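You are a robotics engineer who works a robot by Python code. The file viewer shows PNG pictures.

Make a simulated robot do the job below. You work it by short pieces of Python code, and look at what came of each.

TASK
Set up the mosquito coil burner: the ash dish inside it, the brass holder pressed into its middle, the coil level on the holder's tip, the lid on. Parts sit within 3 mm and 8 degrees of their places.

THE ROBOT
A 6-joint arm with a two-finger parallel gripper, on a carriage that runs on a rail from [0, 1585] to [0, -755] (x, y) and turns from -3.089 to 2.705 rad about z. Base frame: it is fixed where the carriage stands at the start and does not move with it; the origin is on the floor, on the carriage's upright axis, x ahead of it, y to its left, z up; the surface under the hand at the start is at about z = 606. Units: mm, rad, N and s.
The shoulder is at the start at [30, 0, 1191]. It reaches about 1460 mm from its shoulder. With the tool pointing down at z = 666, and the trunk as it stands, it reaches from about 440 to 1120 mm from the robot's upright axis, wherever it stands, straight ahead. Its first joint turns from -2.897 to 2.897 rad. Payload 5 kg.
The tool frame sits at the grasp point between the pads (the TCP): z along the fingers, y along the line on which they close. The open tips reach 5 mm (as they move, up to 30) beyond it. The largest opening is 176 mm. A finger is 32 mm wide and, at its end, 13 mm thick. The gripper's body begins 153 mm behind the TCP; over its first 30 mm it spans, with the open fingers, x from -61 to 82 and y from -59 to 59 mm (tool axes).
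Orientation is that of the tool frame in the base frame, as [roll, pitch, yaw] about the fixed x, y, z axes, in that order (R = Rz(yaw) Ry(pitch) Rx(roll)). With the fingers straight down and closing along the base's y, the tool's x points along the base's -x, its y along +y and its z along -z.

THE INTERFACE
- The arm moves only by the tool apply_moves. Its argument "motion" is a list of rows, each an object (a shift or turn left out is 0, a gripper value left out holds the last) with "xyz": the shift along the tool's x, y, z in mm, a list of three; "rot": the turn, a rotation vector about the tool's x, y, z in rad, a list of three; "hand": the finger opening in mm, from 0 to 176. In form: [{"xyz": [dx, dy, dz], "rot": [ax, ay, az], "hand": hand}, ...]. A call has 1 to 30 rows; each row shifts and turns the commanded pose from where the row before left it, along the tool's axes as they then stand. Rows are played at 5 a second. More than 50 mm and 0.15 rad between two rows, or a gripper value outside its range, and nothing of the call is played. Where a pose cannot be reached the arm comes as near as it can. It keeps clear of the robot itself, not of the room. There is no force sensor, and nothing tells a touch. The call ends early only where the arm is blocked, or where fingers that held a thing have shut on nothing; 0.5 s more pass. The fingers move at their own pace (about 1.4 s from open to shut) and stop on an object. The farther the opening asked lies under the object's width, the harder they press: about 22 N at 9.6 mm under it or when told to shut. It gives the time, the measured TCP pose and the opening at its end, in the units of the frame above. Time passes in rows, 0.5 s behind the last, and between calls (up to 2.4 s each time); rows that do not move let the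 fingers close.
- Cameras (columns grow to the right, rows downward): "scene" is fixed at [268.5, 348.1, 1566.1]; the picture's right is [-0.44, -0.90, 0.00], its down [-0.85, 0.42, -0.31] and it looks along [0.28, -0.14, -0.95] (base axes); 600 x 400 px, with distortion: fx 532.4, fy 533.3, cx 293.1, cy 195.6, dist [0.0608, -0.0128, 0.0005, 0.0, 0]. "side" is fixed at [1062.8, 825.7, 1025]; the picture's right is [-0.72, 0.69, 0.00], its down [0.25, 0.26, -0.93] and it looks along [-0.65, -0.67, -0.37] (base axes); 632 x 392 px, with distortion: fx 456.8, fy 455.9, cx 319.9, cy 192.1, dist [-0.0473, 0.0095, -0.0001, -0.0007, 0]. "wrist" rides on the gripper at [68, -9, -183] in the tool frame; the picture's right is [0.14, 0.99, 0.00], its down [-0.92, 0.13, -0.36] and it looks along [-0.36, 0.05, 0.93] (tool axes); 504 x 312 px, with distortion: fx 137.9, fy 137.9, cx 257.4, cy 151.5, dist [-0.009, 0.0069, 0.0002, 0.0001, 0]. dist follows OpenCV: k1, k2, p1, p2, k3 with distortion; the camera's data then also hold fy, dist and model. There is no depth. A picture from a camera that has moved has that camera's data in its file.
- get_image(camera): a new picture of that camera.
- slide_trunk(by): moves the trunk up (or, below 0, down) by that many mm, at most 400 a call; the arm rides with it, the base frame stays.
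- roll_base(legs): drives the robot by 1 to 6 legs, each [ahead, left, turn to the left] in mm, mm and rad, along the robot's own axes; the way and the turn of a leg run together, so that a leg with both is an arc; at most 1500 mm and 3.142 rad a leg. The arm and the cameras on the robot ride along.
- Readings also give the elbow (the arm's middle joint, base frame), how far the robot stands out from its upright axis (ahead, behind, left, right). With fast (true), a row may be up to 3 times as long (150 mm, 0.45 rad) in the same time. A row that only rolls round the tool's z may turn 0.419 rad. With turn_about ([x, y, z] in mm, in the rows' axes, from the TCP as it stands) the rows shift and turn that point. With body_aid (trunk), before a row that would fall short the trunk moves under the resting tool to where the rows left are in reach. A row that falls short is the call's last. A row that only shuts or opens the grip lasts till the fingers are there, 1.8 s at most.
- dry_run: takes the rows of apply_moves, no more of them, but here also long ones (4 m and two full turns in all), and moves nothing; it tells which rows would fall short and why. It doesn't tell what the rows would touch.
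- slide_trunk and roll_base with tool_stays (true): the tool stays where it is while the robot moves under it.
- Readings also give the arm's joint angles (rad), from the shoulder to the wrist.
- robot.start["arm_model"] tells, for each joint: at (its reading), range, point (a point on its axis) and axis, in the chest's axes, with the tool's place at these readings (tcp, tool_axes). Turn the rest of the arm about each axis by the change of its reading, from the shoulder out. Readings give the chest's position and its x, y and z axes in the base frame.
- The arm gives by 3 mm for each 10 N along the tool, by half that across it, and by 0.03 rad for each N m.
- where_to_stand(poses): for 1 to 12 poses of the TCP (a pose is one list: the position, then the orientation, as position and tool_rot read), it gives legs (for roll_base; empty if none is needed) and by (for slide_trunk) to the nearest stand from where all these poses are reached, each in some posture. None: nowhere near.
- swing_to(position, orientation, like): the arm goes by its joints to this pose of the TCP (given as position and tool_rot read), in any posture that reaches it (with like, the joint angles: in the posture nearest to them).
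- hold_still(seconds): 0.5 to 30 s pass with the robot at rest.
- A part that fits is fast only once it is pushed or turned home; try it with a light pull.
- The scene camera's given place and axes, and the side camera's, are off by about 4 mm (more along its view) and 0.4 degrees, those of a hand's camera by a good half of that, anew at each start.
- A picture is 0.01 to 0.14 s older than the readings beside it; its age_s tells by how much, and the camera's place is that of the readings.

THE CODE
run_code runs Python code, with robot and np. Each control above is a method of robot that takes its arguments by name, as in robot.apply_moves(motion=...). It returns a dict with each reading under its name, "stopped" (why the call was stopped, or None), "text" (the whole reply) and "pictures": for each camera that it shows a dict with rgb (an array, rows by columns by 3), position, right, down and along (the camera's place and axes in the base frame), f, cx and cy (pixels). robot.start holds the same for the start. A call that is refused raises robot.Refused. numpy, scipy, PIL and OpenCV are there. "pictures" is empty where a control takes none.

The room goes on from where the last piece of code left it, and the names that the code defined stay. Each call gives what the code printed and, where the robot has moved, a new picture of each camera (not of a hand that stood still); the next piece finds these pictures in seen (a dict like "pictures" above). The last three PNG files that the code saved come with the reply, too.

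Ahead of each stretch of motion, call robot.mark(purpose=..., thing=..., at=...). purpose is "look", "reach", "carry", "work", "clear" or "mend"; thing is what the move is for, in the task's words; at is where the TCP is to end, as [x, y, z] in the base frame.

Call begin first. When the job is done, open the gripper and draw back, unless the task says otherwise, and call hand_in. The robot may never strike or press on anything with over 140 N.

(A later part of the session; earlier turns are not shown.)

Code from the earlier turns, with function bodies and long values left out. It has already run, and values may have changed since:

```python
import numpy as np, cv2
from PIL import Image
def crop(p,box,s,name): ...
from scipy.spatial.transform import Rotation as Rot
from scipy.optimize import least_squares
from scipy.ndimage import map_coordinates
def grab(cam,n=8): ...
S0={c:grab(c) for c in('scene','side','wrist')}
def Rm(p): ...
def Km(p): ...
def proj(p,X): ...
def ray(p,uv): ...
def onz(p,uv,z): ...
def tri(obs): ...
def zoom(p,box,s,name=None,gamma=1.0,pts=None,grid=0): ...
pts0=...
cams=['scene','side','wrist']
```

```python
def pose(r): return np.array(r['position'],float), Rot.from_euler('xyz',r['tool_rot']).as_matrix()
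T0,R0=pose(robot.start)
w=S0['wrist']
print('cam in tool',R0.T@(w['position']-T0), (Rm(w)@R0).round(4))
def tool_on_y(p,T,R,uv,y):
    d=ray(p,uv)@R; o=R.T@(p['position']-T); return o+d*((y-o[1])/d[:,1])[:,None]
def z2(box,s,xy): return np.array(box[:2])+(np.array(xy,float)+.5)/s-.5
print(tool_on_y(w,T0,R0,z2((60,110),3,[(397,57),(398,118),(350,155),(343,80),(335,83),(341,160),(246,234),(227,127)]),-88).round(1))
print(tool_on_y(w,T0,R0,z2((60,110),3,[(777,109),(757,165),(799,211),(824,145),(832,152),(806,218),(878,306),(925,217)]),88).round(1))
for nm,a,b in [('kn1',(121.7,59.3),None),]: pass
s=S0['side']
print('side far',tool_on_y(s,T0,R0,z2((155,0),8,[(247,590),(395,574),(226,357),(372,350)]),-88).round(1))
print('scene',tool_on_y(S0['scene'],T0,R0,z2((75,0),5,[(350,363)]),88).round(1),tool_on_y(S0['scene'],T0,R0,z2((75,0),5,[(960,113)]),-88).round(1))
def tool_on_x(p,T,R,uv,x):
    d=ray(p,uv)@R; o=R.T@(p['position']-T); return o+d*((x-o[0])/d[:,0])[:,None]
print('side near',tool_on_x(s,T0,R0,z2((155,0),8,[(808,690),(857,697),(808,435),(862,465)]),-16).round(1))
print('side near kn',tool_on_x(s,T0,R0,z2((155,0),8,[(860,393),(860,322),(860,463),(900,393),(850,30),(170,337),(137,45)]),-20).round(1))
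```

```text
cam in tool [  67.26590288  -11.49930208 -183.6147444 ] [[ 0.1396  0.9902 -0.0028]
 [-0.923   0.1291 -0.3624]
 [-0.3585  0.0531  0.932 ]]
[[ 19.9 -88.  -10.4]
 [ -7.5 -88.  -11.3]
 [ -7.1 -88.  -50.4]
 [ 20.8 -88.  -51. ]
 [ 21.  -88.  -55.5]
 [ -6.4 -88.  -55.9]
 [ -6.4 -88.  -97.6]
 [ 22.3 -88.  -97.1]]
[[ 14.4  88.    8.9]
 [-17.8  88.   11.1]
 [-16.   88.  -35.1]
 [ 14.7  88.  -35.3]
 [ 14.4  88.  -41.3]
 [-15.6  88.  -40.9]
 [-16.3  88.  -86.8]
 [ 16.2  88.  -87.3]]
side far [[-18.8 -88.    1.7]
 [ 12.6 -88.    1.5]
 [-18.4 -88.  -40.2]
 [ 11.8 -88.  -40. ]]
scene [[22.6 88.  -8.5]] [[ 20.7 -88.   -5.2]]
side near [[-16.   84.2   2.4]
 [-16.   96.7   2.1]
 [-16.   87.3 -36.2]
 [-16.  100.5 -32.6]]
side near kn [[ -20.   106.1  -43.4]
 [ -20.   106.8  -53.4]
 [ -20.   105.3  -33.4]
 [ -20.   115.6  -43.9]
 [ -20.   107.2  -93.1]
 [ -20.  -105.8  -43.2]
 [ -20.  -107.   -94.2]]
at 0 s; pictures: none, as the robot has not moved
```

```python
from scipy.ndimage import gaussian_filter
PAR={};PRI={}
def addp(n,v,sd):
    PAR[n]=np.atleast_1d(np.array(v,float)).copy(); PRI[n]=(PAR[n].copy(),np.ones_like(PAR[n])*sd)
addp('cam_scene',np.zeros(6),np.array([3,3,5,.005,.005,.005]))
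addp('cam_side',np.zeros(6),np.array([3,3,5,.005,.005,.005]))
addp('cam_wrist',np.zeros(6),np.array([2.5,2.5,3,.003,.003,.003]))
HE_t=np.array([68,-9,-183.]); HE_R=Rm(w)@np.diag([-1,1,-1.])
VIEWS={}
def addview(n,cam,p,r=None):
    v=dict(cam=cam,p=p)
    if cam=='wrist':
        v['T'],v['R']=pose(r); addp('tool_'+n,np.zeros(6),np.array([.3,.3,.3,.0015,.0015,.0015]))
    VIEWS[n]=v
def toolof(n,P=PAR):
    v=VIEWS[n]; d=P['tool_'+n]; return v['T']+d[:3], Rot.from_rotvec(d[3:]).as_matrix()@v['R']
def camof(n,P=PAR):
    v=VIEWS[n]; p=v['p']; d=P['cam_'+v['cam']]
    if v['cam']=='wrist':
        T,R=toolof(n,P); Rc=HE_R@R.T; pos=T+R@HE_t
    else: Rc=Rm(p); pos=p['position']
    pos=pos+Rc.T@d[:3]; Rc=Rot.from_rotvec(d[3:]).as_matrix()@Rc
    q=dict(p); q.update(position=pos,right=Rc[0],down=Rc[1],along=Rc[2]); return q
for c in cams: addview(c+'0',c,S0[c],robot.start)
VIEWS['wrist0']['T']=np.array([706,272.25,942.85]); VIEWS['wrist0']['R']=np.diag([-1,1,-1.])
def circ(c,r,a,tilt=None):
    X=np.c_[r*np.cos(a),r*np.sin(a),0*a]
    if tilt is not None: X=X@Rot.from_rotvec([tilt[0],tilt[1],0]).as_matrix().T
    return X+np.array(c)
def findedge(p,uv,nrm,rng=1.5,sign=0,thr=3):
    img=p['rgbf']; t=np.arange(-rng-.5,rng+.51,.1)
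    out=[];ok=[];st=[]
    tang=np.c_[-nrm[:,1],nrm[:,0]]
    prof=0
    if 'spl' not in p['cache']:
        from scipy.ndimage import spline_filter
        p['cache']['spl']=[spline_filter(img[:,:,c],3) for c in range(3)]
    for o in(-.6,0,.6):
        Q=uv[:,None,:]+t[None,:,None]*nrm[:,None,:]+o*tang[:,None,:]
        prof=prof+np.stack([map_coordinates(p['cache']['spl'][c],[Q[...,1],Q[...,0]],order=3,prefilter=False,mode='nearest') for c in range(3)],-1)/3
    g=prof[:,10:]-prof[:,:-10]; tt=t[5:-5]
    m=np.linalg.norm(g,axis=2)/1.73 if sign==0 else sign*g.mean(2)
    i=m.argmax(1); k=np.arange(len(uv)); ok=(i>0)&(i<len(tt)-1)&(m[k,i]>thr)
    i=np.clip(i,1,len(tt)-2); a,b,c=m[k,i-1],m[k,i],m[k,i+1]
    off=tt[i]+.1*np.clip(.5*(a-c)/(a-2*b+c-1e-9),-1,1)
    H,W=img.shape[:2]; ok&=(uv[:,0]>2)&(uv[:,0]<W-3)&(uv[:,1]>2)&(uv[:,1]<H-3)
    return uv+off[:,None]*nrm,ok,m[k,i]
for c in cams: S0[c]['cache']={}
def grab(cam,n=8):
    ps=[robot.get_image(camera=cam)['pictures'][cam] for _ in range(n)]
    p=dict(ps[-1]); p['rgbf']=np.mean([q['rgb'].astype(float) for q in ps],0); p['rgb']=p['rgbf'].round().astype(np.uint8); p['cache']={}
    return p
def blob(p,uv,r):
    g=p['rgbf'].mean(2); uv=np.array(uv,float)
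    for _ in range(5):
        y,x=np.mgrid[int(uv[1]-r-2):int(uv[1]+r+3),int(uv[0]-r-2):int(uv[0]+r+3)]
        if y.min()<0 or x.min()<0 or y.max()>=g.shape[0] or x.max()>=g.shape[1]: return uv,0
        d=np.hypot(x-uv[0],y-uv[1]); v=g[y,x]; bg=np.median(v[(d>r-.7)&(d<r+.7)]); mn=v[d<r].min()
        wt=np.clip(bg-.25*(bg-mn)-v,0,.5*(bg-mn))*(d<r)
        if wt.sum()<=0: return uv,0
        uv=np.array([(wt*x).sum(),(wt*y).sum()])/wt.sum()
    return uv,(bg-mn)/bg
EDG={};PTS={}
def addedge(key,view,fn,a,rng=1.5,sign=0,sd=.3,thr=4,mask=None):
    EDG[key]=dict(view=view,fn=fn,a=np.array(a,float),rng=rng,sign=sign,sd=sd,thr=thr,mask=mask); measure(key)
def measure(key,rng=None):
    e=EDG[key]; c=camof(e['view']); uv=proj(c,e['fn'](PAR,e['a'])); t=proj(c,e['fn'](PAR,e['a']+1e-3))-uv
    t/=np.linalg.norm(t,axis=1)[:,None]; n=np.c_[-t[:,1],t[:,0]]   # outward for ccw circles seen from above
    m,ok,st=findedge(c,uv,n,rng or e['rng'],e['sign'],e['thr'])
    if e['mask'] is not None: ok&=e['mask'](uv)
    e.update(m=m[ok],n=n[ok],aa=e['a'][ok])
def solve(free,ek=None,pk=None,verbose=True):
    ek=list(EDG) if ek is None else ek; pk=list(PTS) if pk is None else pk
    sz=[len(PAR[n]) for n in free]; ix=np.r_[0,np.cumsum(sz)]
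    def un(x):
        P=dict(PAR)
        for i,n in enumerate(free): P[n]=PRI[n][0]+x[ix[i]:ix[i+1]]*PRI[n][1]
        return P
    def res(x):
        P=un(x); C={}; r=[]
        def cam(v):
            if v not in C: C[v]=camof(v,P)
            return C[v]
        for k in ek:
            e=EDG[k]
            if len(e['aa']): r.append(((proj(cam(e['view']),e['fn'](P,e['aa']))-e['m'])*e['n']).sum(1)/e['sd'])
        for k in pk:
            e=PTS[k]; r.append(((proj(cam(e['view']),e['fn'](P))-e['m'])/e['sd']).ravel())
        r=np.concatenate(r); r=np.sign(r)*np.sqrt(2*np.log1p(r*r/2))
        return np.r_[r,x]
    x0=np.concatenate([(PAR[n]-PRI[n][0])/PRI[n][1] for n in free])
    s=least_squares(res,x0,method='lm',max_nfev=25*(len(x0)+1),xtol=1e-6,ftol=1e-6,diff_step=None,jac=lambda x:(lambda r0:np.array([(res(x+1e-4*np.eye(len(x))[i])-r0)/1e-4 for i in range(len(x))]).T)(res(x)))
    PAR.update(un(s.x)); sd=np.sqrt(np.diag(np.linalg.inv(s.jac.T@s.jac)))
    if verbose:
        for i,n in enumerate(free):
            if verbose is True or n in verbose: print(n,PAR[n].round(3 if n[:3] not in('cam','too') else 4),'+-',(sd[ix[i]:ix[i+1]]*PRI[n][1]).round(2))
def show(view,box,s,name,gamma=.7,keys=None,extra=None):
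    c=camof(view); im=zoom(c,box,s,None,gamma,grid=10 if s>5 else 20)
    def dot(uv,col):
        for u,v in uv:
            if abs(u)<3000 and abs(v)<3000: cv2.circle(im,(int(round((u-box[0]+.5)*s-.5)),int(round((v-box[1]+.5)*s-.5))),1,col,-1)
    for k,e in EDG.items():
        if e['view']==view and (keys is None or k in keys): dot(e['m'],(0,255,0)); dot(proj(c,e['fn'](PAR,e['a'])),(255,0,0))
    for k,e in PTS.items():
        if e['view']==view and (keys is None or k in keys): dot(np.atleast_2d(e['m']),(0,255,0)); dot(proj(c,e['fn'](PAR)),(255,0,0))
    if extra is not None: dot(proj(c,extra),(0,255,255))
    Image.fromarray(im).save(name)
np.set_printoptions(suppress=True,linewidth=170)
for k,v in pts0.items():
    X,_=tri([(S0[c],uv) for c,uv in zip(cams,v)]); addp('p_'+k,X,20)
    for c,uv in zip(cams,v): PTS[(k,c+'0')]=dict(view=c+'0',fn=lambda P,k=k:P['p_'+k],m=np.array(uv),sd=.4)
# finger knuckles / pad corners at the start
addp('fing0',[88,16,3,106,20,-43,-93],np.array([1,1,3,3,2,3,3]))
def ft(P,n,X): T,R=toolof(n,P); return T+np.atleast_2d(X)@R.T
def fpt(view,fn,uv,sd=.6): PTS[('f',view,len(PTS))]=dict(view=view,fn=lambda P:ft(P,'wrist0',fn(P['fing0'])),m=np.array(uv),sd=sd)
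fpt('wrist0',lambda f:[[f[1],-f[0],f[2]],[-f[1],-f[0],f[2]],[f[1],f[0],f[2]],[-f[1],f[0],f[2]]],z2((60,110),3,[(397,57),(398,118),(777,109),(757,165)]))
fpt('side0',lambda f:[[f[1],-f[0],f[2]],[-f[1],-f[0],f[2]],[-f[4],f[3],f[5]],[-f[4],f[3],f[6]],[-f[4],-f[3],f[5]],[-f[4],-f[3],f[6]]],z2((155,0),8,[(395,574),(247,590),(860,393),(850,30),(170,337),(137,45)]))
fpt('scene0',lambda f:[[f[4],f[3],f[5]],[f[4],f[3],f[6]],[f[1],f[0],f[2]],[f[1],-f[0],f[2]]],z2((75,0),5,[(235,298),(160,179),(351,365),(960,115)]))
solve([n for n in PAR])
```

```text
cam_scene [ 1.1149 -1.9623  1.7573  0.002   0.0015  0.0039] +- [2.   2.06 3.22 0.   0.   0.  ]
cam_side [ 0.3247 -0.65   -1.0784  0.0034 -0.0016 -0.0034] +- [1.74 2.13 3.02 0.   0.   0.  ]
cam_wrist [ 2.36    2.2188  0.6857  0.0003 -0.0006  0.0001] +- [0.76 0.85 1.6  0.   0.   0.  ]
tool_wrist0 [-0.0135  0.01   -0.0049 -0.0006  0.0001 -0.0004] +- [0.3 0.3 0.3 0.  0.  0. ]
p_dish [480.152 195.821 629.299] +- [1.43 1.22 2.71]
p_sock [558.778 318.767 627.986] +- [1.22 1.06 2.53]
p_boss [488.758 419.43  635.079] +- [1.41 1.22 2.53]
p_coil [686.403 193.181 622.71 ] +- [1.06 1.17 2.56]
p_knob [692.165 401.258 647.346] +- [1.06 1.09 2.32]
p_c1 [734.451 498.284 611.828] +- [1.21 1.36 2.51]
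p_c2 [733.971 167.719 611.253] +- [1.1  1.29 2.62]
p_tip [518.295 313.615 649.81 ] +- [1.42 1.05 2.53]
p_r1a [713.835 270.966 624.975] +- [1.07 1.08 2.48]
p_r1b [594.623 270.981 624.385] +- [1.17 1.07 2.55]
p_r2b [594.909 225.186 624.233] +- [1.17 1.13 2.59]
fing0 [ 88.892  15.565   3.086 106.718  17.617 -42.403 -92.668] +- [0.53 0.38 1.45 0.75 0.72 1.39 1.41]
at 0 s; pictures: none, as the robot has not moved
```

```python
D=np.deg2rad
def arc(a,b,n): return D(np.linspace(a,b,n,endpoint=False)+(b-a)/n/2)
addp('B',PAR['p_boss'][:2],10); addp('Bd',[67.5,63,667,8,4.2,635,611.5,616],np.array([3,3,6,2,1,5,3,4]))
addp('Di',[480.2,195.8,629.3],10); addp('Dd',[59.5,-9,13,8.7,-15,54],np.array([3,4,2,2,3,4]))
addp('H',[518.3,313.6,611.5],np.array([10,10,3])); addp('Hd',[11,25.5,13.5,4,38,1.8],np.array([2,3,3,1,3,1]))
addp('L',[692.2,401.2,611.5],np.array([10,10,3])); addp('Ld',[67.5,10,12,36,48,14,26,18],np.array([3,6,2,4,4,5,4,5]))
a=arc(0,360,90)
def allc():
    B,Bd,Di,Dd,H,Hd,L,Ld=[PAR[k] for k in('B','Bd','Di','Dd','H','Hd','L','Ld')]
    return np.vstack([circ([*B,Bd[2]],Bd[0],a),circ([*B,Bd[2]],Bd[1],a),circ([*B,Bd[6]],Bd[0],a),circ([*B,Bd[7]],Bd[1],a),circ([*B,Bd[5]],Bd[3],a[::4]),circ([*B,Bd[5]],Bd[4],a[::6]),
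    circ(Di+[0,0,Dd[1]],Dd[0],a),circ(Di,Dd[2],a[::3]),circ(Di,Dd[3],a[::3]),circ(Di+[0,0,Dd[4]],Dd[2],a[::3]),circ(Di+[0,0,Dd[4]],Dd[5],a),
    circ(H+[0,0,Hd[1]],Hd[0],a[::3]),circ(H+[0,0,Hd[2]],Hd[0],a[::3]),circ(H,Hd[3],a[::6]),circ(H+[0,0,Hd[4]],Hd[5],a[::10]),
    circ(L+[0,0,Ld[1]],Ld[0],a),circ(L+[0,0,Ld[3]],Ld[2],a[::3]),circ(L+[0,0,Ld[5]],Ld[4],a),circ(L+[0,0,Ld[7]],Ld[6],a[::2])])
show('side0',(250,200,445,345),6,'a.png',extra=allc())
show('scene0',(125,130,355,315),5,'b.png',extra=allc())
show('wrist0',(215,5,352,143),8,'c.png',extra=allc())
```

```text
at 0 s; pictures: a.png, b.png, c.png
```

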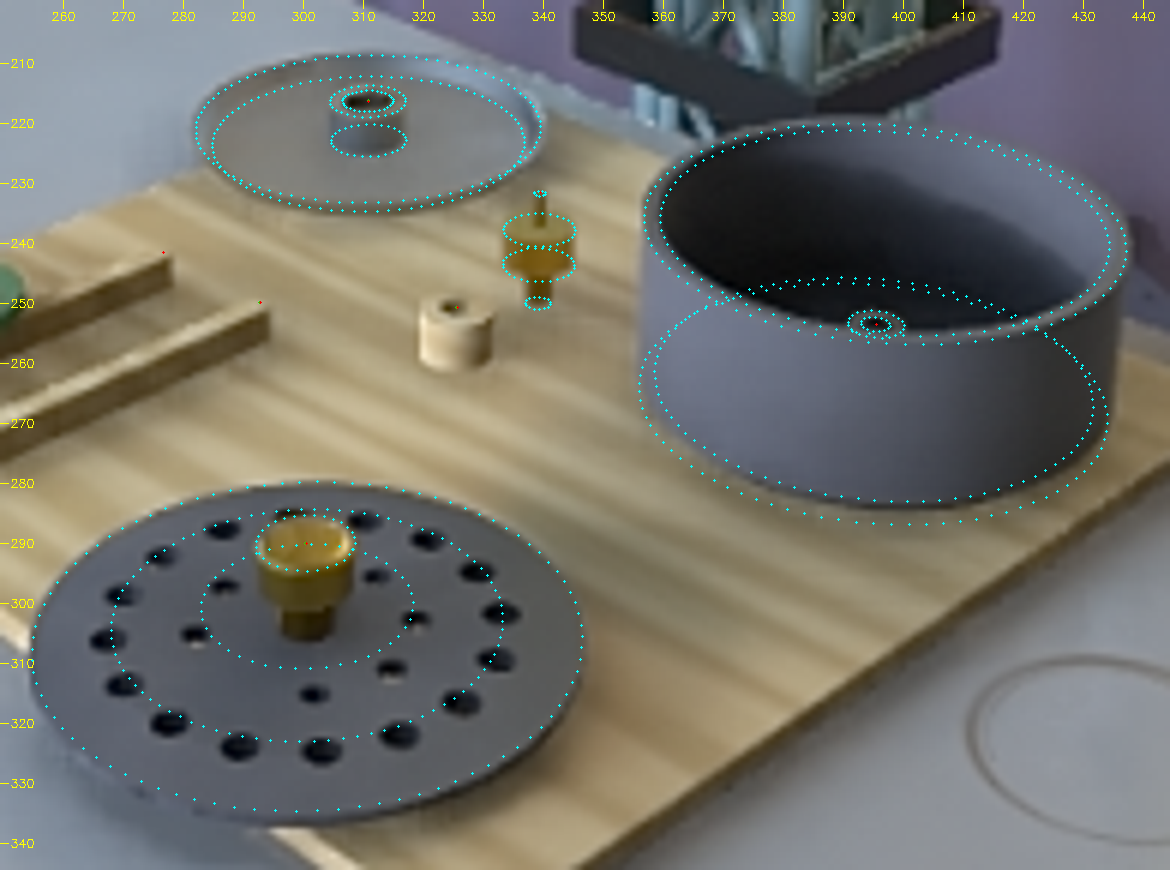

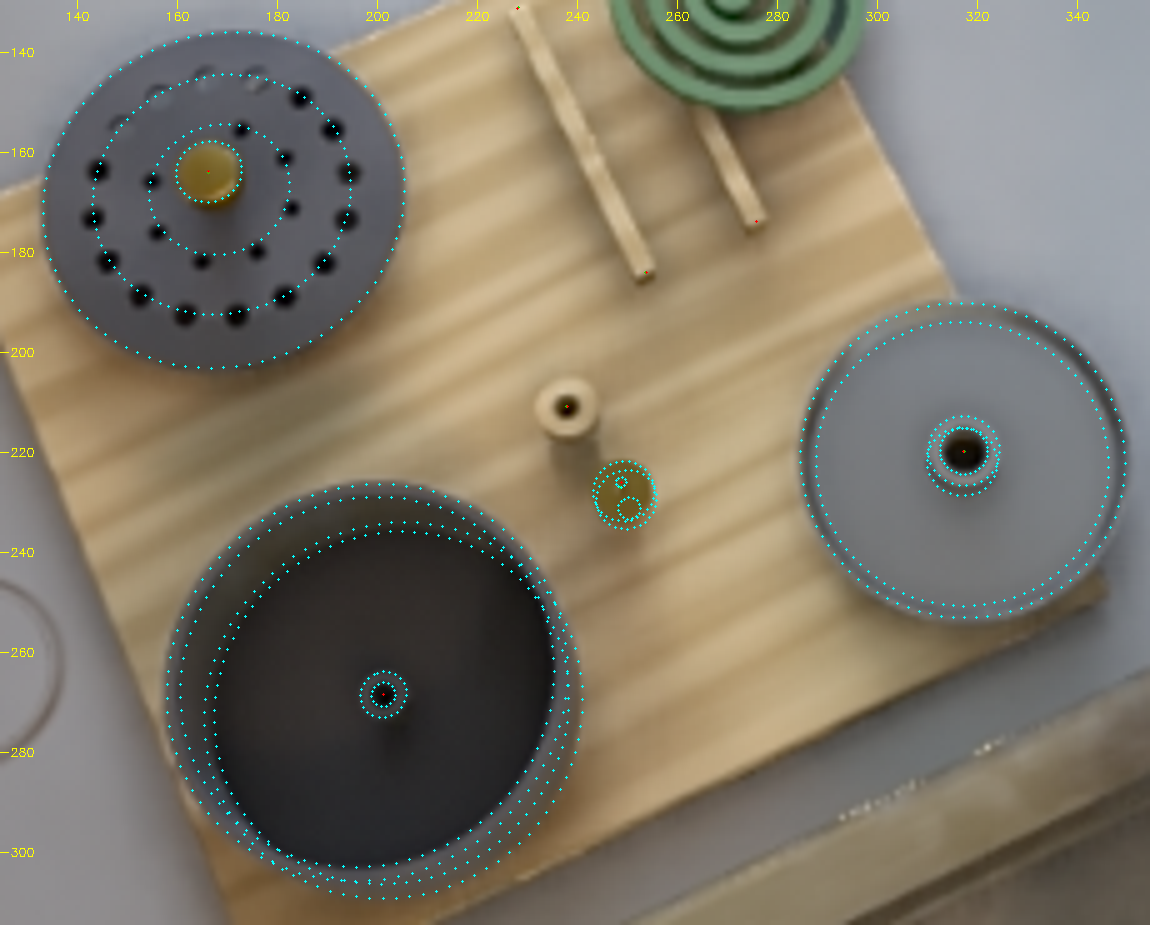

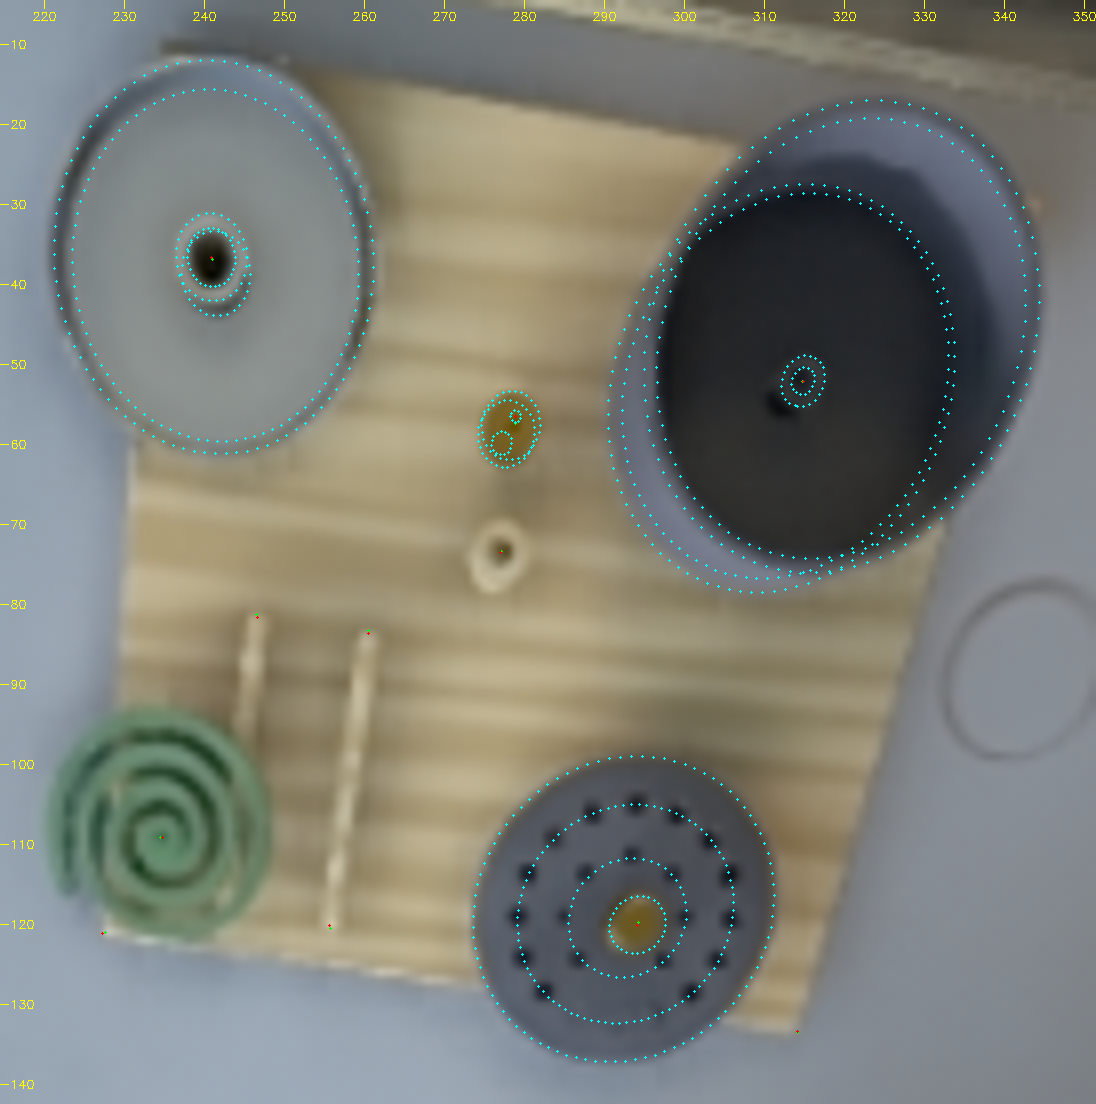

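```python
PAR['Bd'][6]=616; PRI['Bd'][0][6]=616
addp('Lh',[48.5,12,26,12.5,0,0],np.array([2,3,2,3,.3,.3]))
hs=onz(camof('scene0'),z2((110,130),10,[(751,194),(632,259)]),624)-PAR['L']; an=np.arctan2(hs[:,1],hs[:,0]); print(an)
PAR['Lh'][4:]=an; PRI['Lh'][0][4:]=an
def lidholes(P,L='L'):
    h=P['Lh']; return np.vstack([circ(P[L][:3]+[0,0,h[1]],h[0],h[4]+np.arange(16)*np.pi/8),circ(P[L][:3]+[0,0,h[3]],h[2],h[5]+np.arange(8)*np.pi/4)])
def addholes(view,r1,r2,sd=.2,skip=None):
    c=camof(view); U=proj(c,lidholes(PAR)); kn=proj(c,PAR['L']+np.array([[0,0,z] for z in(15,25,35)])); kr=np.linalg.norm(proj(c,PAR['L']+[0,0,35]+15*c['right'])-kn[2]); n=0
    for i,uv in enumerate(U):
        if np.linalg.norm(kn-uv,axis=1).min()<kr+1 or (skip is not None and skip(uv)): continue
        m,q=blob(c,uv,r1 if i<16 else r2)
        if q>.45 and np.linalg.norm(m-uv)<2: PTS[('hole',view,i)]=dict(view=view,fn=lambda P,i=i:lidholes(P)[i],m=m,sd=sd); n+=1
    return n
print(addholes('scene0',3.6,3),addholes('wrist0',2.5,2.2),addholes('side0',4.5,3.6,.35))
fB=lambda i,j:(lambda P,a:circ([*P['B'],P['Bd'][j]],P['Bd'][i],a))
addedge(('Bo','scene0'),'scene0',fB(0,2),arc(-60,120,24))
addedge(('Bi','scene0'),'scene0',fB(1,2),arc(0,360,36),sign=1,rng=1)
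addedge(('Bb','scene0'),'scene0',fB(0,6),arc(135,270,14))
addedge(('Bo','side0'),'side0',fB(0,2),arc(130,310,20))
addedge(('Bi','side0'),'side0',fB(1,2),arc(-110,100,24),sign=1,rng=1)
addedge(('Bb','side0'),'side0',fB(0,6),arc(-50,120,20))
addedge(('Bo','wrist0'),'wrist0',fB(0,2),arc(50,210,20))
addedge(('Bi','wrist0'),'wrist0',fB(1,2),arc(-110,20,16),sign=1,rng=1)
addedge(('Bb','wrist0'),'wrist0',fB(0,6),arc(-110,20,14))
for v in('scene0','wrist0'):
    addedge(('Bs',v),v,fB(4,5),arc(0,360,8),sign=1,rng=1,thr=1.5); addedge(('BS',v),v,fB(3,5),arc(0,360,10),sign=-1,rng=1,thr=1.5)
fDr=lambda P,a:circ(P['Di']+[0,0,P['Dd'][1]],P['Dd'][0],a); fDh=lambda P,a:circ(P['Di'],P['Dd'][3],a)
for v in('scene0','side0','wrist0'):
    addedge(('Dr',v),v,fDr,arc(0,360,36),sd=.45,rng=1.2); addedge(('Dh',v),v,fDh,arc(0,360,10),sign=1,sd=.4)
    addedge(('Lr',v),v,lambda P,a:circ(P['L']+[0,0,P['Ld'][1]],P['Ld'][0],a),arc(0,360,36) if v!='side0' else arc(130,320,20))
fHt=lambda P,a:circ(P['H']+[0,0,P['Hd'][1]],P['Hd'][0],a); fHb=lambda P,a:circ(P['H']+[0,0,P['Hd'][2]],P['Hd'][0],a)
addedge(('Ht','scene0'),'scene0',fHt,arc(-95,80,8)); addedge(('Hb','scene0'),'scene0',fHb,arc(85,260,8))
addedge(('Ht','wrist0'),'wrist0',fHt,arc(70,245,8)); addedge(('Hb','wrist0'),'wrist0',fHb,arc(-110,65,8))
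addedge(('Ht','side0'),'side0',fHt,np.r_[arc(135,205,3),arc(240,310,3),arc(0,90,4)]); addedge(('Hb','side0'),'side0',fHb,np.r_[arc(-45,15,4),arc(70,130,4)])
PRI['H'][1][2]=PRI['L'][1][2]=.01
def remeasure(keys=None):
    for k in (keys or EDG): measure(k)
solve(list(PAR),verbose=False); remeasure(); solve(list(PAR))
# coil
addp('C',[686.4,193.2,622.7,0.2,0.0,0.0],np.array([5,5,5,.3,.3,1]))   # eye top centre, tilt rx ry, end angle
cc=camof('scene0')
U={'end':[(283.3,108.2),(197.5,255.3),(222.8,116.3)]}
X,r=tri([(camof(c+'0'),uv) for c,uv in zip(cams,U['end'])]); print(X,r,X-PAR['p_coil'])
```

```text
[-1.04436978 -0.63948344]
20 19 19
cam_scene [ 2.6988  0.5328  2.2207 -0.0007  0.0033  0.0031] +- [1.54 1.55 2.79 0.   0.   0.  ]
cam_side [ 0.3724 -0.8763 -0.0907  0.0044 -0.0016 -0.0017] +- [1.44 1.35 2.23 0.   0.   0.  ]
cam_wrist [ 2.4421  2.1887  0.0684  0.0012 -0.0006 -0.0002] +- [0.71 0.76 1.36 0.   0.   0.  ]
tool_wrist0 [ 0.0182  0.0183 -0.0241 -0.0002 -0.0001 -0.0005] +- [0.3 0.3 0.3 0.  0.  0. ]
p_dish [480.3   196.063 628.792] +- [1.12 1.05 1.44]
p_sock [558.991 319.052 627.741] +- [0.98 0.93 1.33]
p_boss [488.969 419.658 635.062] +- [1.11 1.04 1.3 ]
p_coil [686.634 193.456 622.221] +- [0.9  1.01 1.39]
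p_knob [692.324 401.621 647.322] +- [0.87 0.94 1.22]
p_c1 [734.616 498.718 612.175] +- [1.01 1.14 1.31]
p_c2 [733.978 168.121 610.593] +- [0.95 1.09 1.45]
p_tip [518.193 313.89  649.36 ] +- [1.17 0.93 1.36]
p_r1a [714.179 271.226 624.642] +- [0.95 0.99 1.34]
p_r1b [594.821 271.3   624.051] +- [0.95 0.94 1.36]
p_r2b [595.089 225.49  623.786] +- [0.97 0.98 1.4 ]
fing0 [ 89.223  15.631   3.807 106.636  17.713 -41.561 -91.758] +- [0.48 0.37 1.12 0.69 0.59 1.15 1.22]
B [489.042 419.728] +- [0.96 0.9 ]
Bd [ 68.056  63.8   668.625   8.105   4.063 634.489 616.644 616.   ] +- [0.23 0.21 1.02 0.15 0.16 1.18 1.1  4.  ]
Di [480.409 195.669 628.531] +- [1.01 0.88 1.18]
Dd [ 60.609  -8.932  13.      8.164 -15.     54.   ] +- [0.22 0.41 2.   0.18 3.   4.  ]
H [519.166 314.327 611.5  ] +- [0.9  0.79 0.01]
Hd [10.632 27.194 15.029  4.    38.     1.8  ] +- [0.13 1.08 1.12 1.   3.   1.  ]
L [692.741 401.928 611.5  ] +- [0.72 0.81 0.01]
Ld [68.308  9.56  12.    36.    48.    14.    26.    18.   ] +- [0.23 1.08 2.   4.   4.   5.   4.   5.  ]
Lh [48.234 11.597 27.042 11.847 -1.05  -0.655] +- [0.17 1.08 0.15 1.08 0.   0.01]
[718.65305842 150.84584186 612.18402698] [array([ 0.2, -0.4]), array([0.3, 0.1]), array([0.1, 0. ])] [ 32.01885067 -42.6098691  -10.03668402]
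at 0 s; pictures: none, as the robot has not moved
```

```python
addp('C',[686.6,193.4,622.2,0.22,0.03,np.arctan2(-43.5,32)],np.array([5,5,5,.3,.3,.3]))
addp('Cd',[54.5,15,7.5,4.5],np.array([3,2,2,1.5]))   # end radius (centre line), pitch, width, thickness
def coilR(C): return Rot.from_rotvec([C[3],C[4],0]).as_matrix()@Rot.from_euler('z',C[5]).as_matrix()
def coil_local(P,s,side,dz=0):  # s: angle back from outer end (clockwise seen from above)
    d=P['Cd']; r=d[0]-d[1]*s/(2*np.pi)+side*d[2]/2
    return np.c_[r*np.cos(-s),r*np.sin(-s),0*s-dz*d[3]]
def coilpts(P,s,side,dz=0,n='C'): return coil_local(P,s,side,dz)@coilR(P[n]).T+P[n][:3]
sa=np.linspace(0,2*np.pi*3,260)
ex=np.vstack([coilpts(PAR,sa,1),coilpts(PAR,sa,-1)])
show('scene0',(235,98,310,165),13,'a.png',extra=ex)
show('side0',(190,230,270,280),13,'b.png',extra=ex)
show('wrist0',(212,85,262,130),18,'c.png',extra=ex)
```

```text
at 0 s; pictures: a.png, b.png, c.png
```

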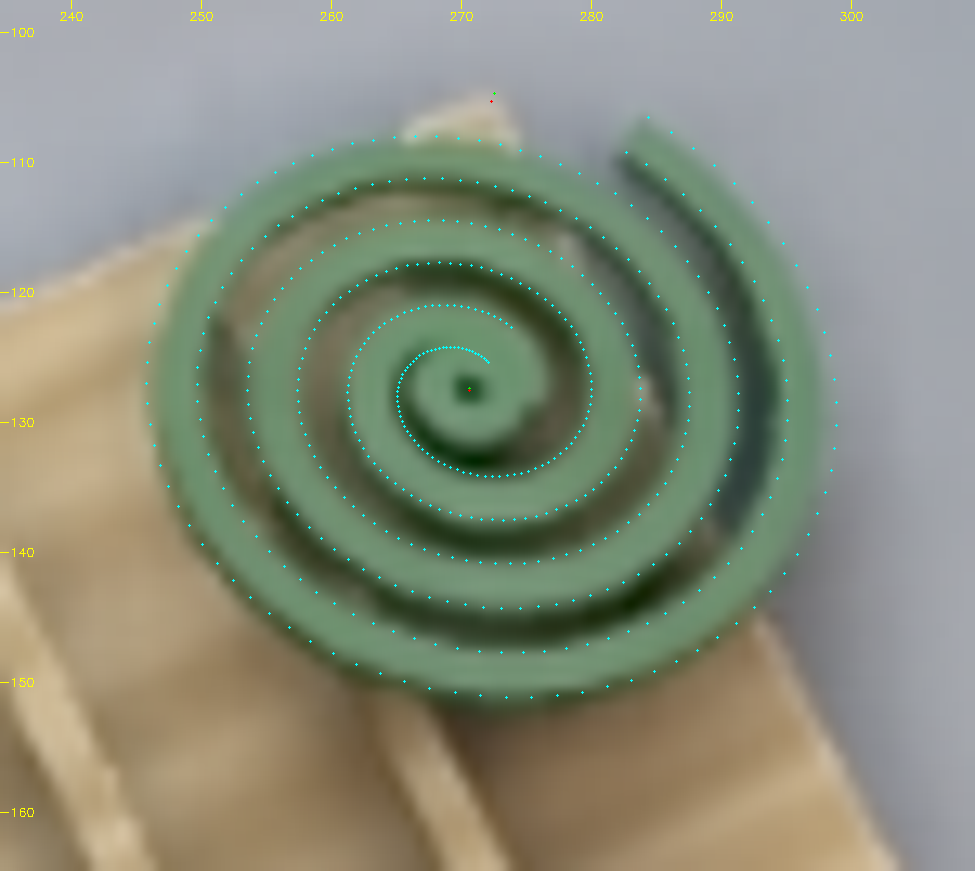

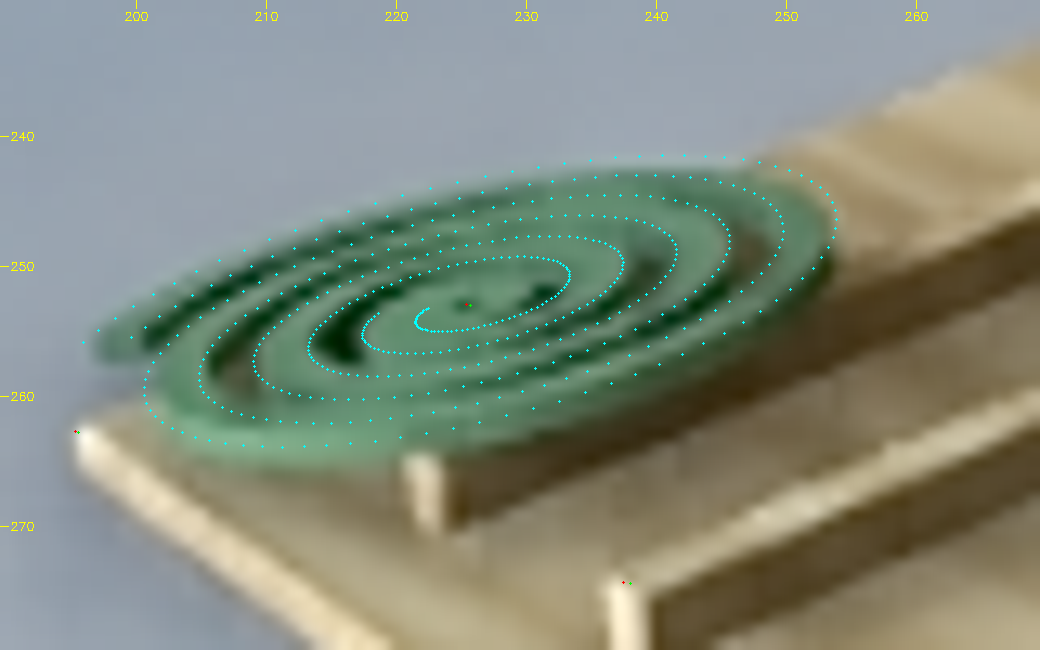

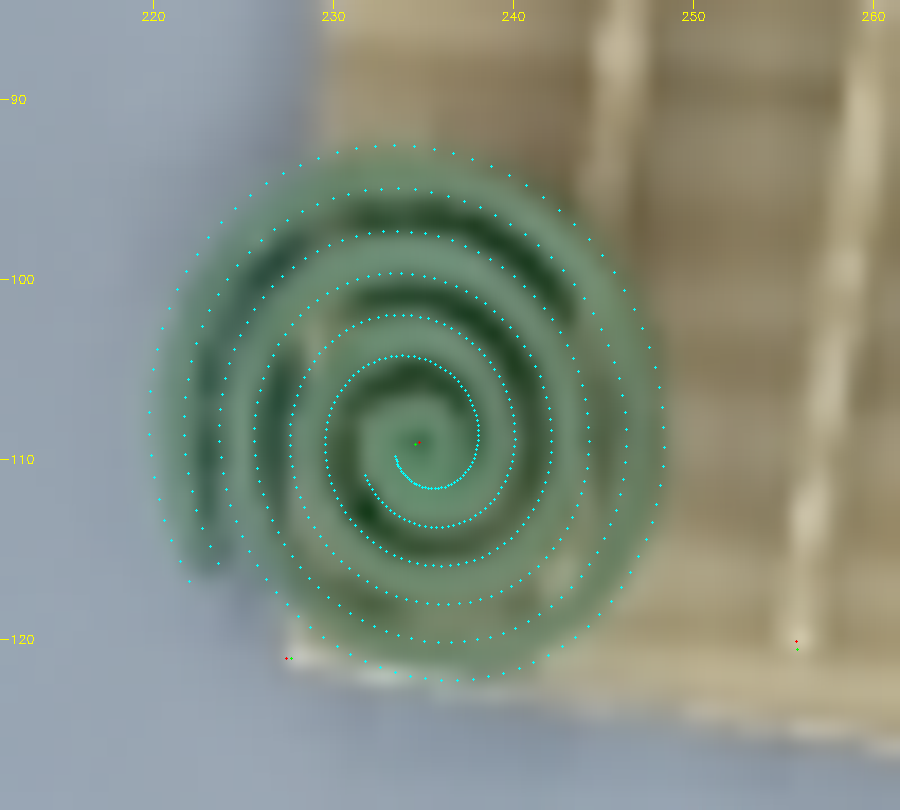

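```python
PAR['Cd'][:2]=[53.7,14.6]
sa=np.linspace(0.1,2*np.pi*2.5,70)
for v in('scene0','wrist0','side0'):
    for sd_ in(1,-1):
        addedge(('C',sd_,v),v,lambda P,a,q=sd_:coilpts(P,a,q),sa if v!='side0' else (np.linspace(.1,3.2,20) if sd_==1 else np.linspace(.1,1.4,8)),rng=.9,sd=.4)
    PTS[('Ceye',v)]=dict(view=v,fn=lambda P:P['C'][:3],m=blob(camof(v),proj(camof(v),PAR['C'][:3])[0],{'scene0':2.6,'wrist0':1.7,'side0':2}[v])[0],sd=.2)
PTS[('Cend','scene0')]=dict(view='scene0',fn=lambda P:coilpts(P,np.zeros(1),0),m=np.array([283.2,107.9]),sd=.4)
ck=[k for k in EDG if k[0]=='C']
for _ in range(3):
    solve(['C','Cd'],ck,[k for k in PTS if k[0] in('Ceye','Cend')],verbose=False); remeasure(ck)
solve(list(PAR),verbose=['C','Cd','B','Di','H','L'])
print(coilR(PAR['C'])[:,2], np.degrees(np.linalg.norm(PAR['C'][3:5])))
o=coilpts(PAR,np.linspace(0,2*np.pi,25),1,1); print(o.round(1))
# table height from the ring stain and board corner
print(onz(camof('side0'),[(327,356.8)],611.8), [ (z,proj(camof('side0'),[734.6,498.7,z]).round(1)) for z in(612,606,604)])
```

```text
B [489.145 419.898] +- [0.95 0.89]
Di [480.462 195.848 628.495] +- [0.99 0.85 1.15]
H [519.244 314.483 611.5  ] +- [0.88 0.77 0.01]
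L [692.837 402.052 611.5  ] +- [0.71 0.79 0.01]
C [686.815 193.632 622.203   0.219   0.004  -0.937] +- [0.68 0.74 1.11 0.01 0.01 0.02]
Cd [53.024 14.237  7.443  4.5  ] +- [0.23 0.1  0.13 1.5 ]
[ 0.00409469 -0.21714014  0.97613185] 12.54338103639998
[[720.4 150.  607.7]
 [707.2 143.6 606.4]
 [692.9 140.7 605.8]
 [678.5 141.6 606. ]
 [664.9 146.  607.1]
 [653.2 153.6 608.8]
 [643.9 163.8 611.1]
 [637.8 175.9 613.9]
 [635.1 189.  616.8]
 [636.  202.2 619.7]
 [640.3 214.5 622.4]
 [647.6 225.2 624.8]
 [657.4 233.6 626.6]
 [669.  239.2 627.8]
 [681.5 241.6 628.3]
 [694.  240.8 628.1]
 [705.8 236.9 627.1]
 [716.  230.2 625.6]
 [723.9 221.3 623.6]
 [729.2 210.8 621.2]
 [731.4 199.4 618.7]
 [730.6 188.1 616.2]
 [726.8 177.5 613.8]
 [720.4 168.3 611.8]
 [712.  161.2 610.3]]
[[734.26206101 499.00768311 611.8       ]] [(612, array([[326.6, 356.7]])), (606, array([[326.6, 360.3]])), (604, array([[326.6, 361.5]]))]
at 0 s; pictures: none, as the robot has not moved
```

```python
RD=np.diag([-1,1,-1.])
def Ryaw(deg): return Rot.from_euler('z',deg,degrees=True).as_matrix()@RD
CMD=dict(T=np.array([706,272.25,942.85]),R=RD.copy(),h=176.)
LOG=[]
def bez(ctrl,n=400):
    from math import comb
    t=np.linspace(0,1,n)[:,None]; k=len(ctrl)-1
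    return sum(comb(k,i)*t**i*(1-t)**(k-i)*np.array(c,float) for i,c in enumerate(ctrl))
def plan(T,R=None,h=None,via=(),n=None,vmax=42,rspan=(0,.9),hspan=(0,.8),start=None,lin=False):
    s0=start or CMD; R=s0['R'] if R is None else R; h=s0['h'] if h is None else h
    C=bez([s0['T'],*via,T]); L=np.r_[0,np.cumsum(np.linalg.norm(np.diff(C,axis=0),axis=1))]
    rv=Rot.from_matrix(R@s0['R'].T).as_rotvec()
    if n is None: n=int(max(2,np.ceil(1.5*L[-1]/vmax),np.ceil(1.5*np.linalg.norm(rv)/.13/(rspan[1]-rspan[0]))))
    sm=lambda t:(lambda u:u if lin else u*u*(3-2*u))(np.clip(t,0,1))
    out=[]
    for i in range(1,n+1):
        t=i/n; p=np.array([np.interp(sm(t)*L[-1],L,C[:,j]) for j in range(3)]) if L[-1]>1e-6 else C[-1]
        out.append(dict(T=p,R=Rot.from_rotvec(rv*sm((t-rspan[0])/(rspan[1]-rspan[0]))).as_matrix()@s0['R'],h=s0['h']+(h-s0['h'])*np.clip((t-hspan[0])/(hspan[1]-hspan[0]),0,1)))
    return out
def rows(ps):
    c=CMD; out=[]
    for p in ps:
        r=dict(xyz=(c['R'].T@(p['T']-c['T'])).tolist(),rot=Rot.from_matrix(c['R'].T@p['R']).as_rotvec().tolist())
        if abs(p['h']-c['h'])>1e-6: r['hand']=float(p['h'])
        out.append(r); c=p
    return out
def run(ps):
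    global LAST
    r=robot.apply_moves(motion=rows(ps)); CMD.update(ps[-1]); LAST=r; T,R=pose(r); LOG.append((dict(CMD),r))
    print('t',r['time'],'stopped',r['stopped'],'pos',T,'err',(T-CMD['T']).round(2),'roterr',Rot.from_matrix(R@CMD['R'].T).as_rotvec().round(4),'w',r['width'])
    if r['stopped'] or 'short' in r['text']: print(r['text'])
    return r
def snap(tag,cs=('scene','side','wrist'),n=8):
    for c in cs: addview(c+tag,c,grab(c,n),LAST)
    if 'wrist' in cs:
        p=VIEWS['wrist'+tag]['p']; T,R=pose(LAST); print('cam in tool',(R.T@(p['position']-T)).round(2),Rot.from_matrix((Rm(p)@R).T@HE_R).as_rotvec().round(4))
tgt=np.array([480.5,195.8,678])
ps=plan(tgt,Ryaw(35),48,via=[[520,205,850],tgt+[0,0,90]])
print(len(ps),robot.dry_run(motion=rows(ps+plan(tgt-[0,0,32],start=ps[-1])))['text'])
```

```text
14 every row is in reach
at 0 s; pictures: scene, wrist, side
```

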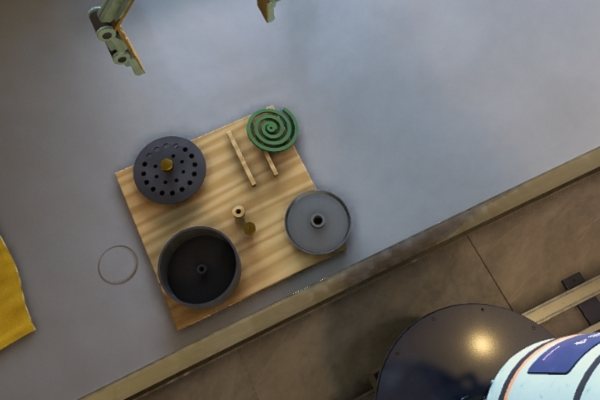

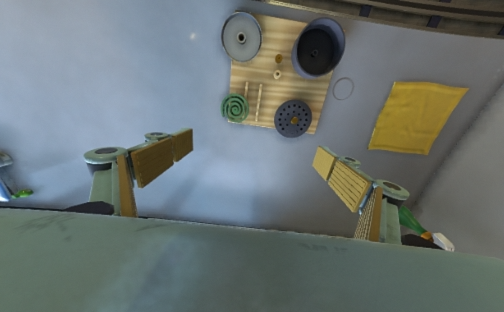

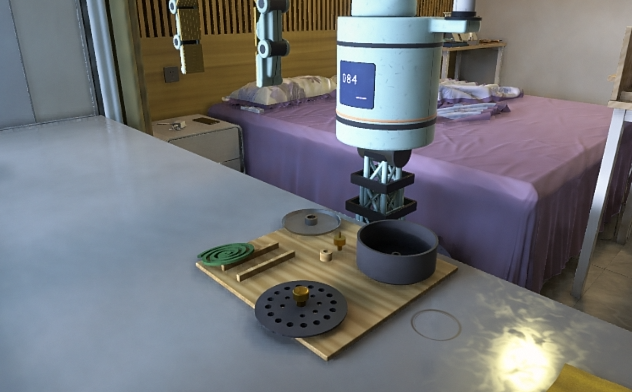

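```python
robot.mark(purpose='reach',thing='ash dish',at=[480.5,195.8,647])
r=run(ps); snap('1'); print(r['text'])
show('side1',(250,120,380,250),8,'a.png',extra=allc())
show('wrist1',(190,90,460,250),4,'b.png',extra=allc())
```

```text
t 3.2 stopped None pos [479.9 196.4 678.1] err [-0.6  0.6  0.1] roterr [ 0.0002  0.0026 -0.0013] w 48.1
cam in tool [  67.33  -11.25 -182.98] [ 0.0011 -0.0023  0.001 ]
time: 3.2
position: [479.9, 196.4, 678.1]
tool_rot: [3.14, -0.002, -2.532]
width: 48.1
joint angles: [-0.408, 1.052, 0.0, 2.386, -0.003, -0.295, -0.197]
elbow: [568.7, 233.8, 1474.1]
joints allow a turn about the tool's z of: [3.142, -2.793]
trunk travel left (down, up): [-158.0, 192.0]
robot x, y, heading: [-0.9, 0.5, -0.001]
stands out: [659.0, 247.0, 1815.0, 985.0]
chest position: [0.0, -1.6, 1190.2]
chest axes: [[1.0, 0.0, -0.0001], [0.0, 1.0, 0.0], [0.0001, 0.0, 1.0]]
at 3 s; pictures: scene, wrist, side, a.png, b.png
```

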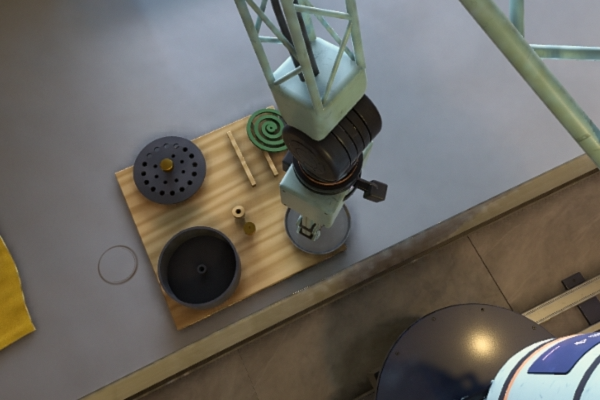

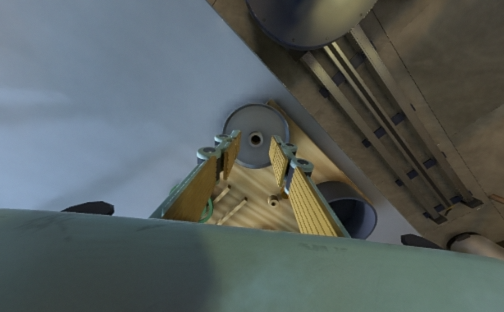

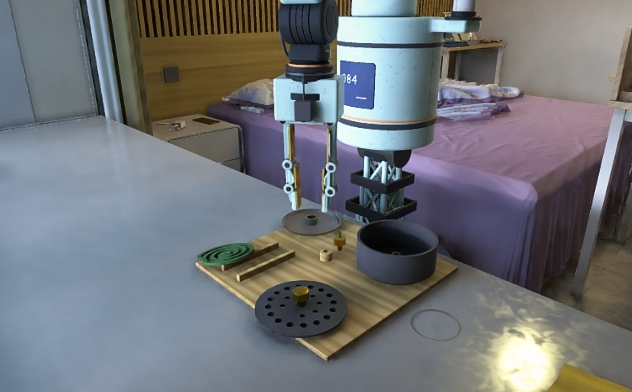

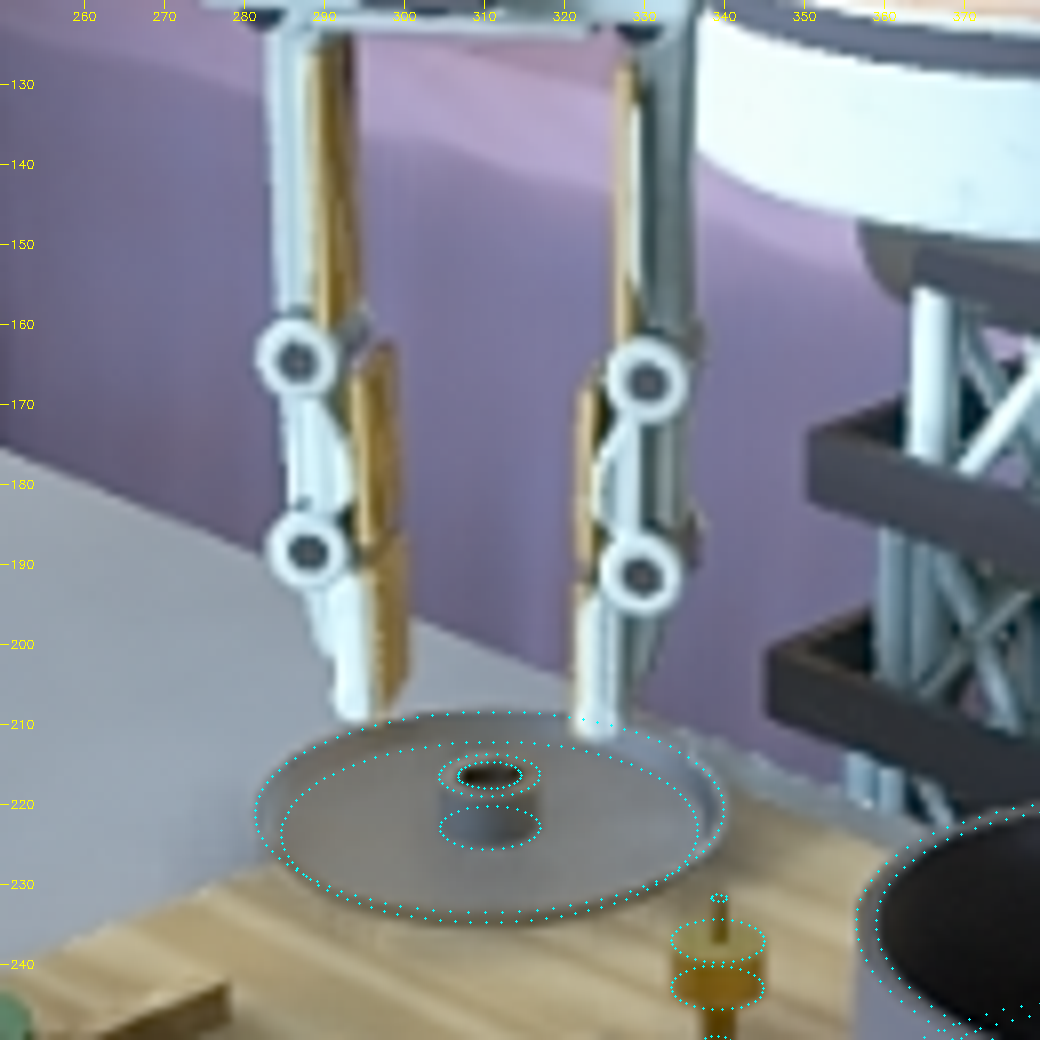

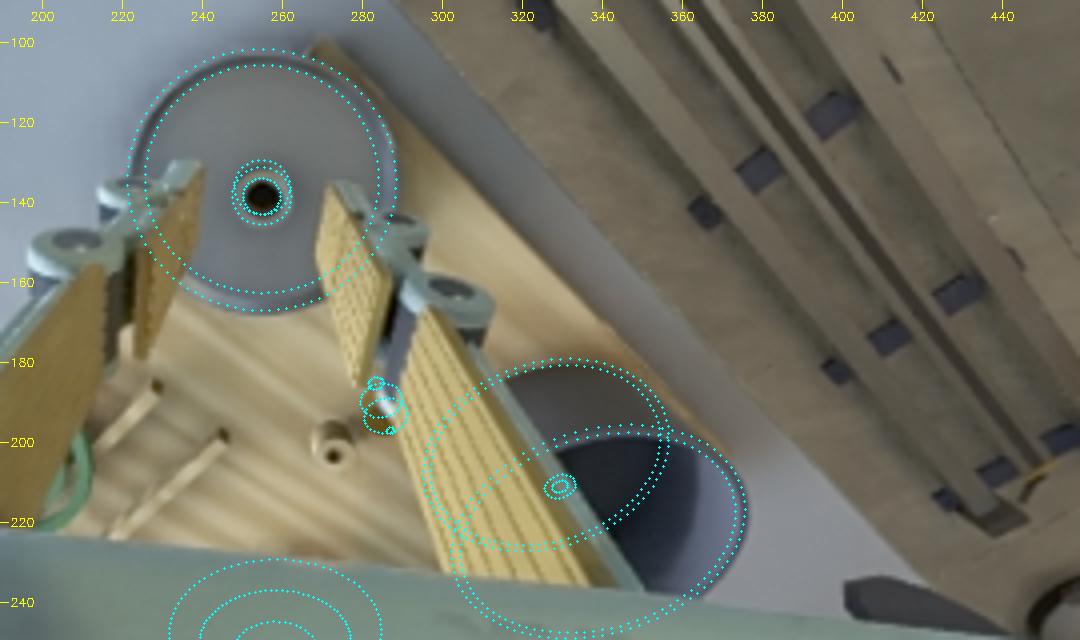

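```python
p=VIEWS['wrist1']['p']; Rt=Rm(p).T@HE_R
print(Rot.from_matrix(Rt@CMD['R'].T).as_rotvec().round(4), p['position']-Rt@HE_t-CMD['T'], Rt.T@(p['position']-CMD['T']))
s1=VIEWS['side1']['p']
kn=[blob(s1,z2((250,120),8,q),3.3)[0] for q in[(309,552),(641,577),(296,361),(647,383)]]; print(kn)
addp('fing1',[24.5,15.6,29,42,17.7,-16,-66],np.array([1,.5,3,2,.6,3,3]))
def knuck(f): return [[-f[4],-f[3],f[5]],[-f[4],f[3],f[5]],[-f[4],-f[3],f[6]],[-f[4],f[3],f[6]]]
PTS[('kn','side1')]=dict(view='side1',fn=lambda P:ft(P,'wrist1',knuck(P['fing1'])),m=np.array(kn),sd=.15)
zoom(p,(205,120,305,175),11,'a.png',.8,grid=10)
zoom(s1,(278,178,342,230),16,'b.png',1.5,grid=10)
zoom(VIEWS['scene1']['p'],(280,200,355,260),12,'c.png',.8,grid=10)
```

```text
[ 0.0006  0.     -0.0023] [ 1.73658125 -0.83388743  0.22426324] [  67.05189346  -10.67687887 -183.22482867]
[array([288.08071774, 188.65351644]), array([329.80265689, 191.68774748]), array([286.73664057, 164.84354331]), array([330.47152852, 167.34242361])]
at 3 s; pictures: a.png, b.png, c.png
```

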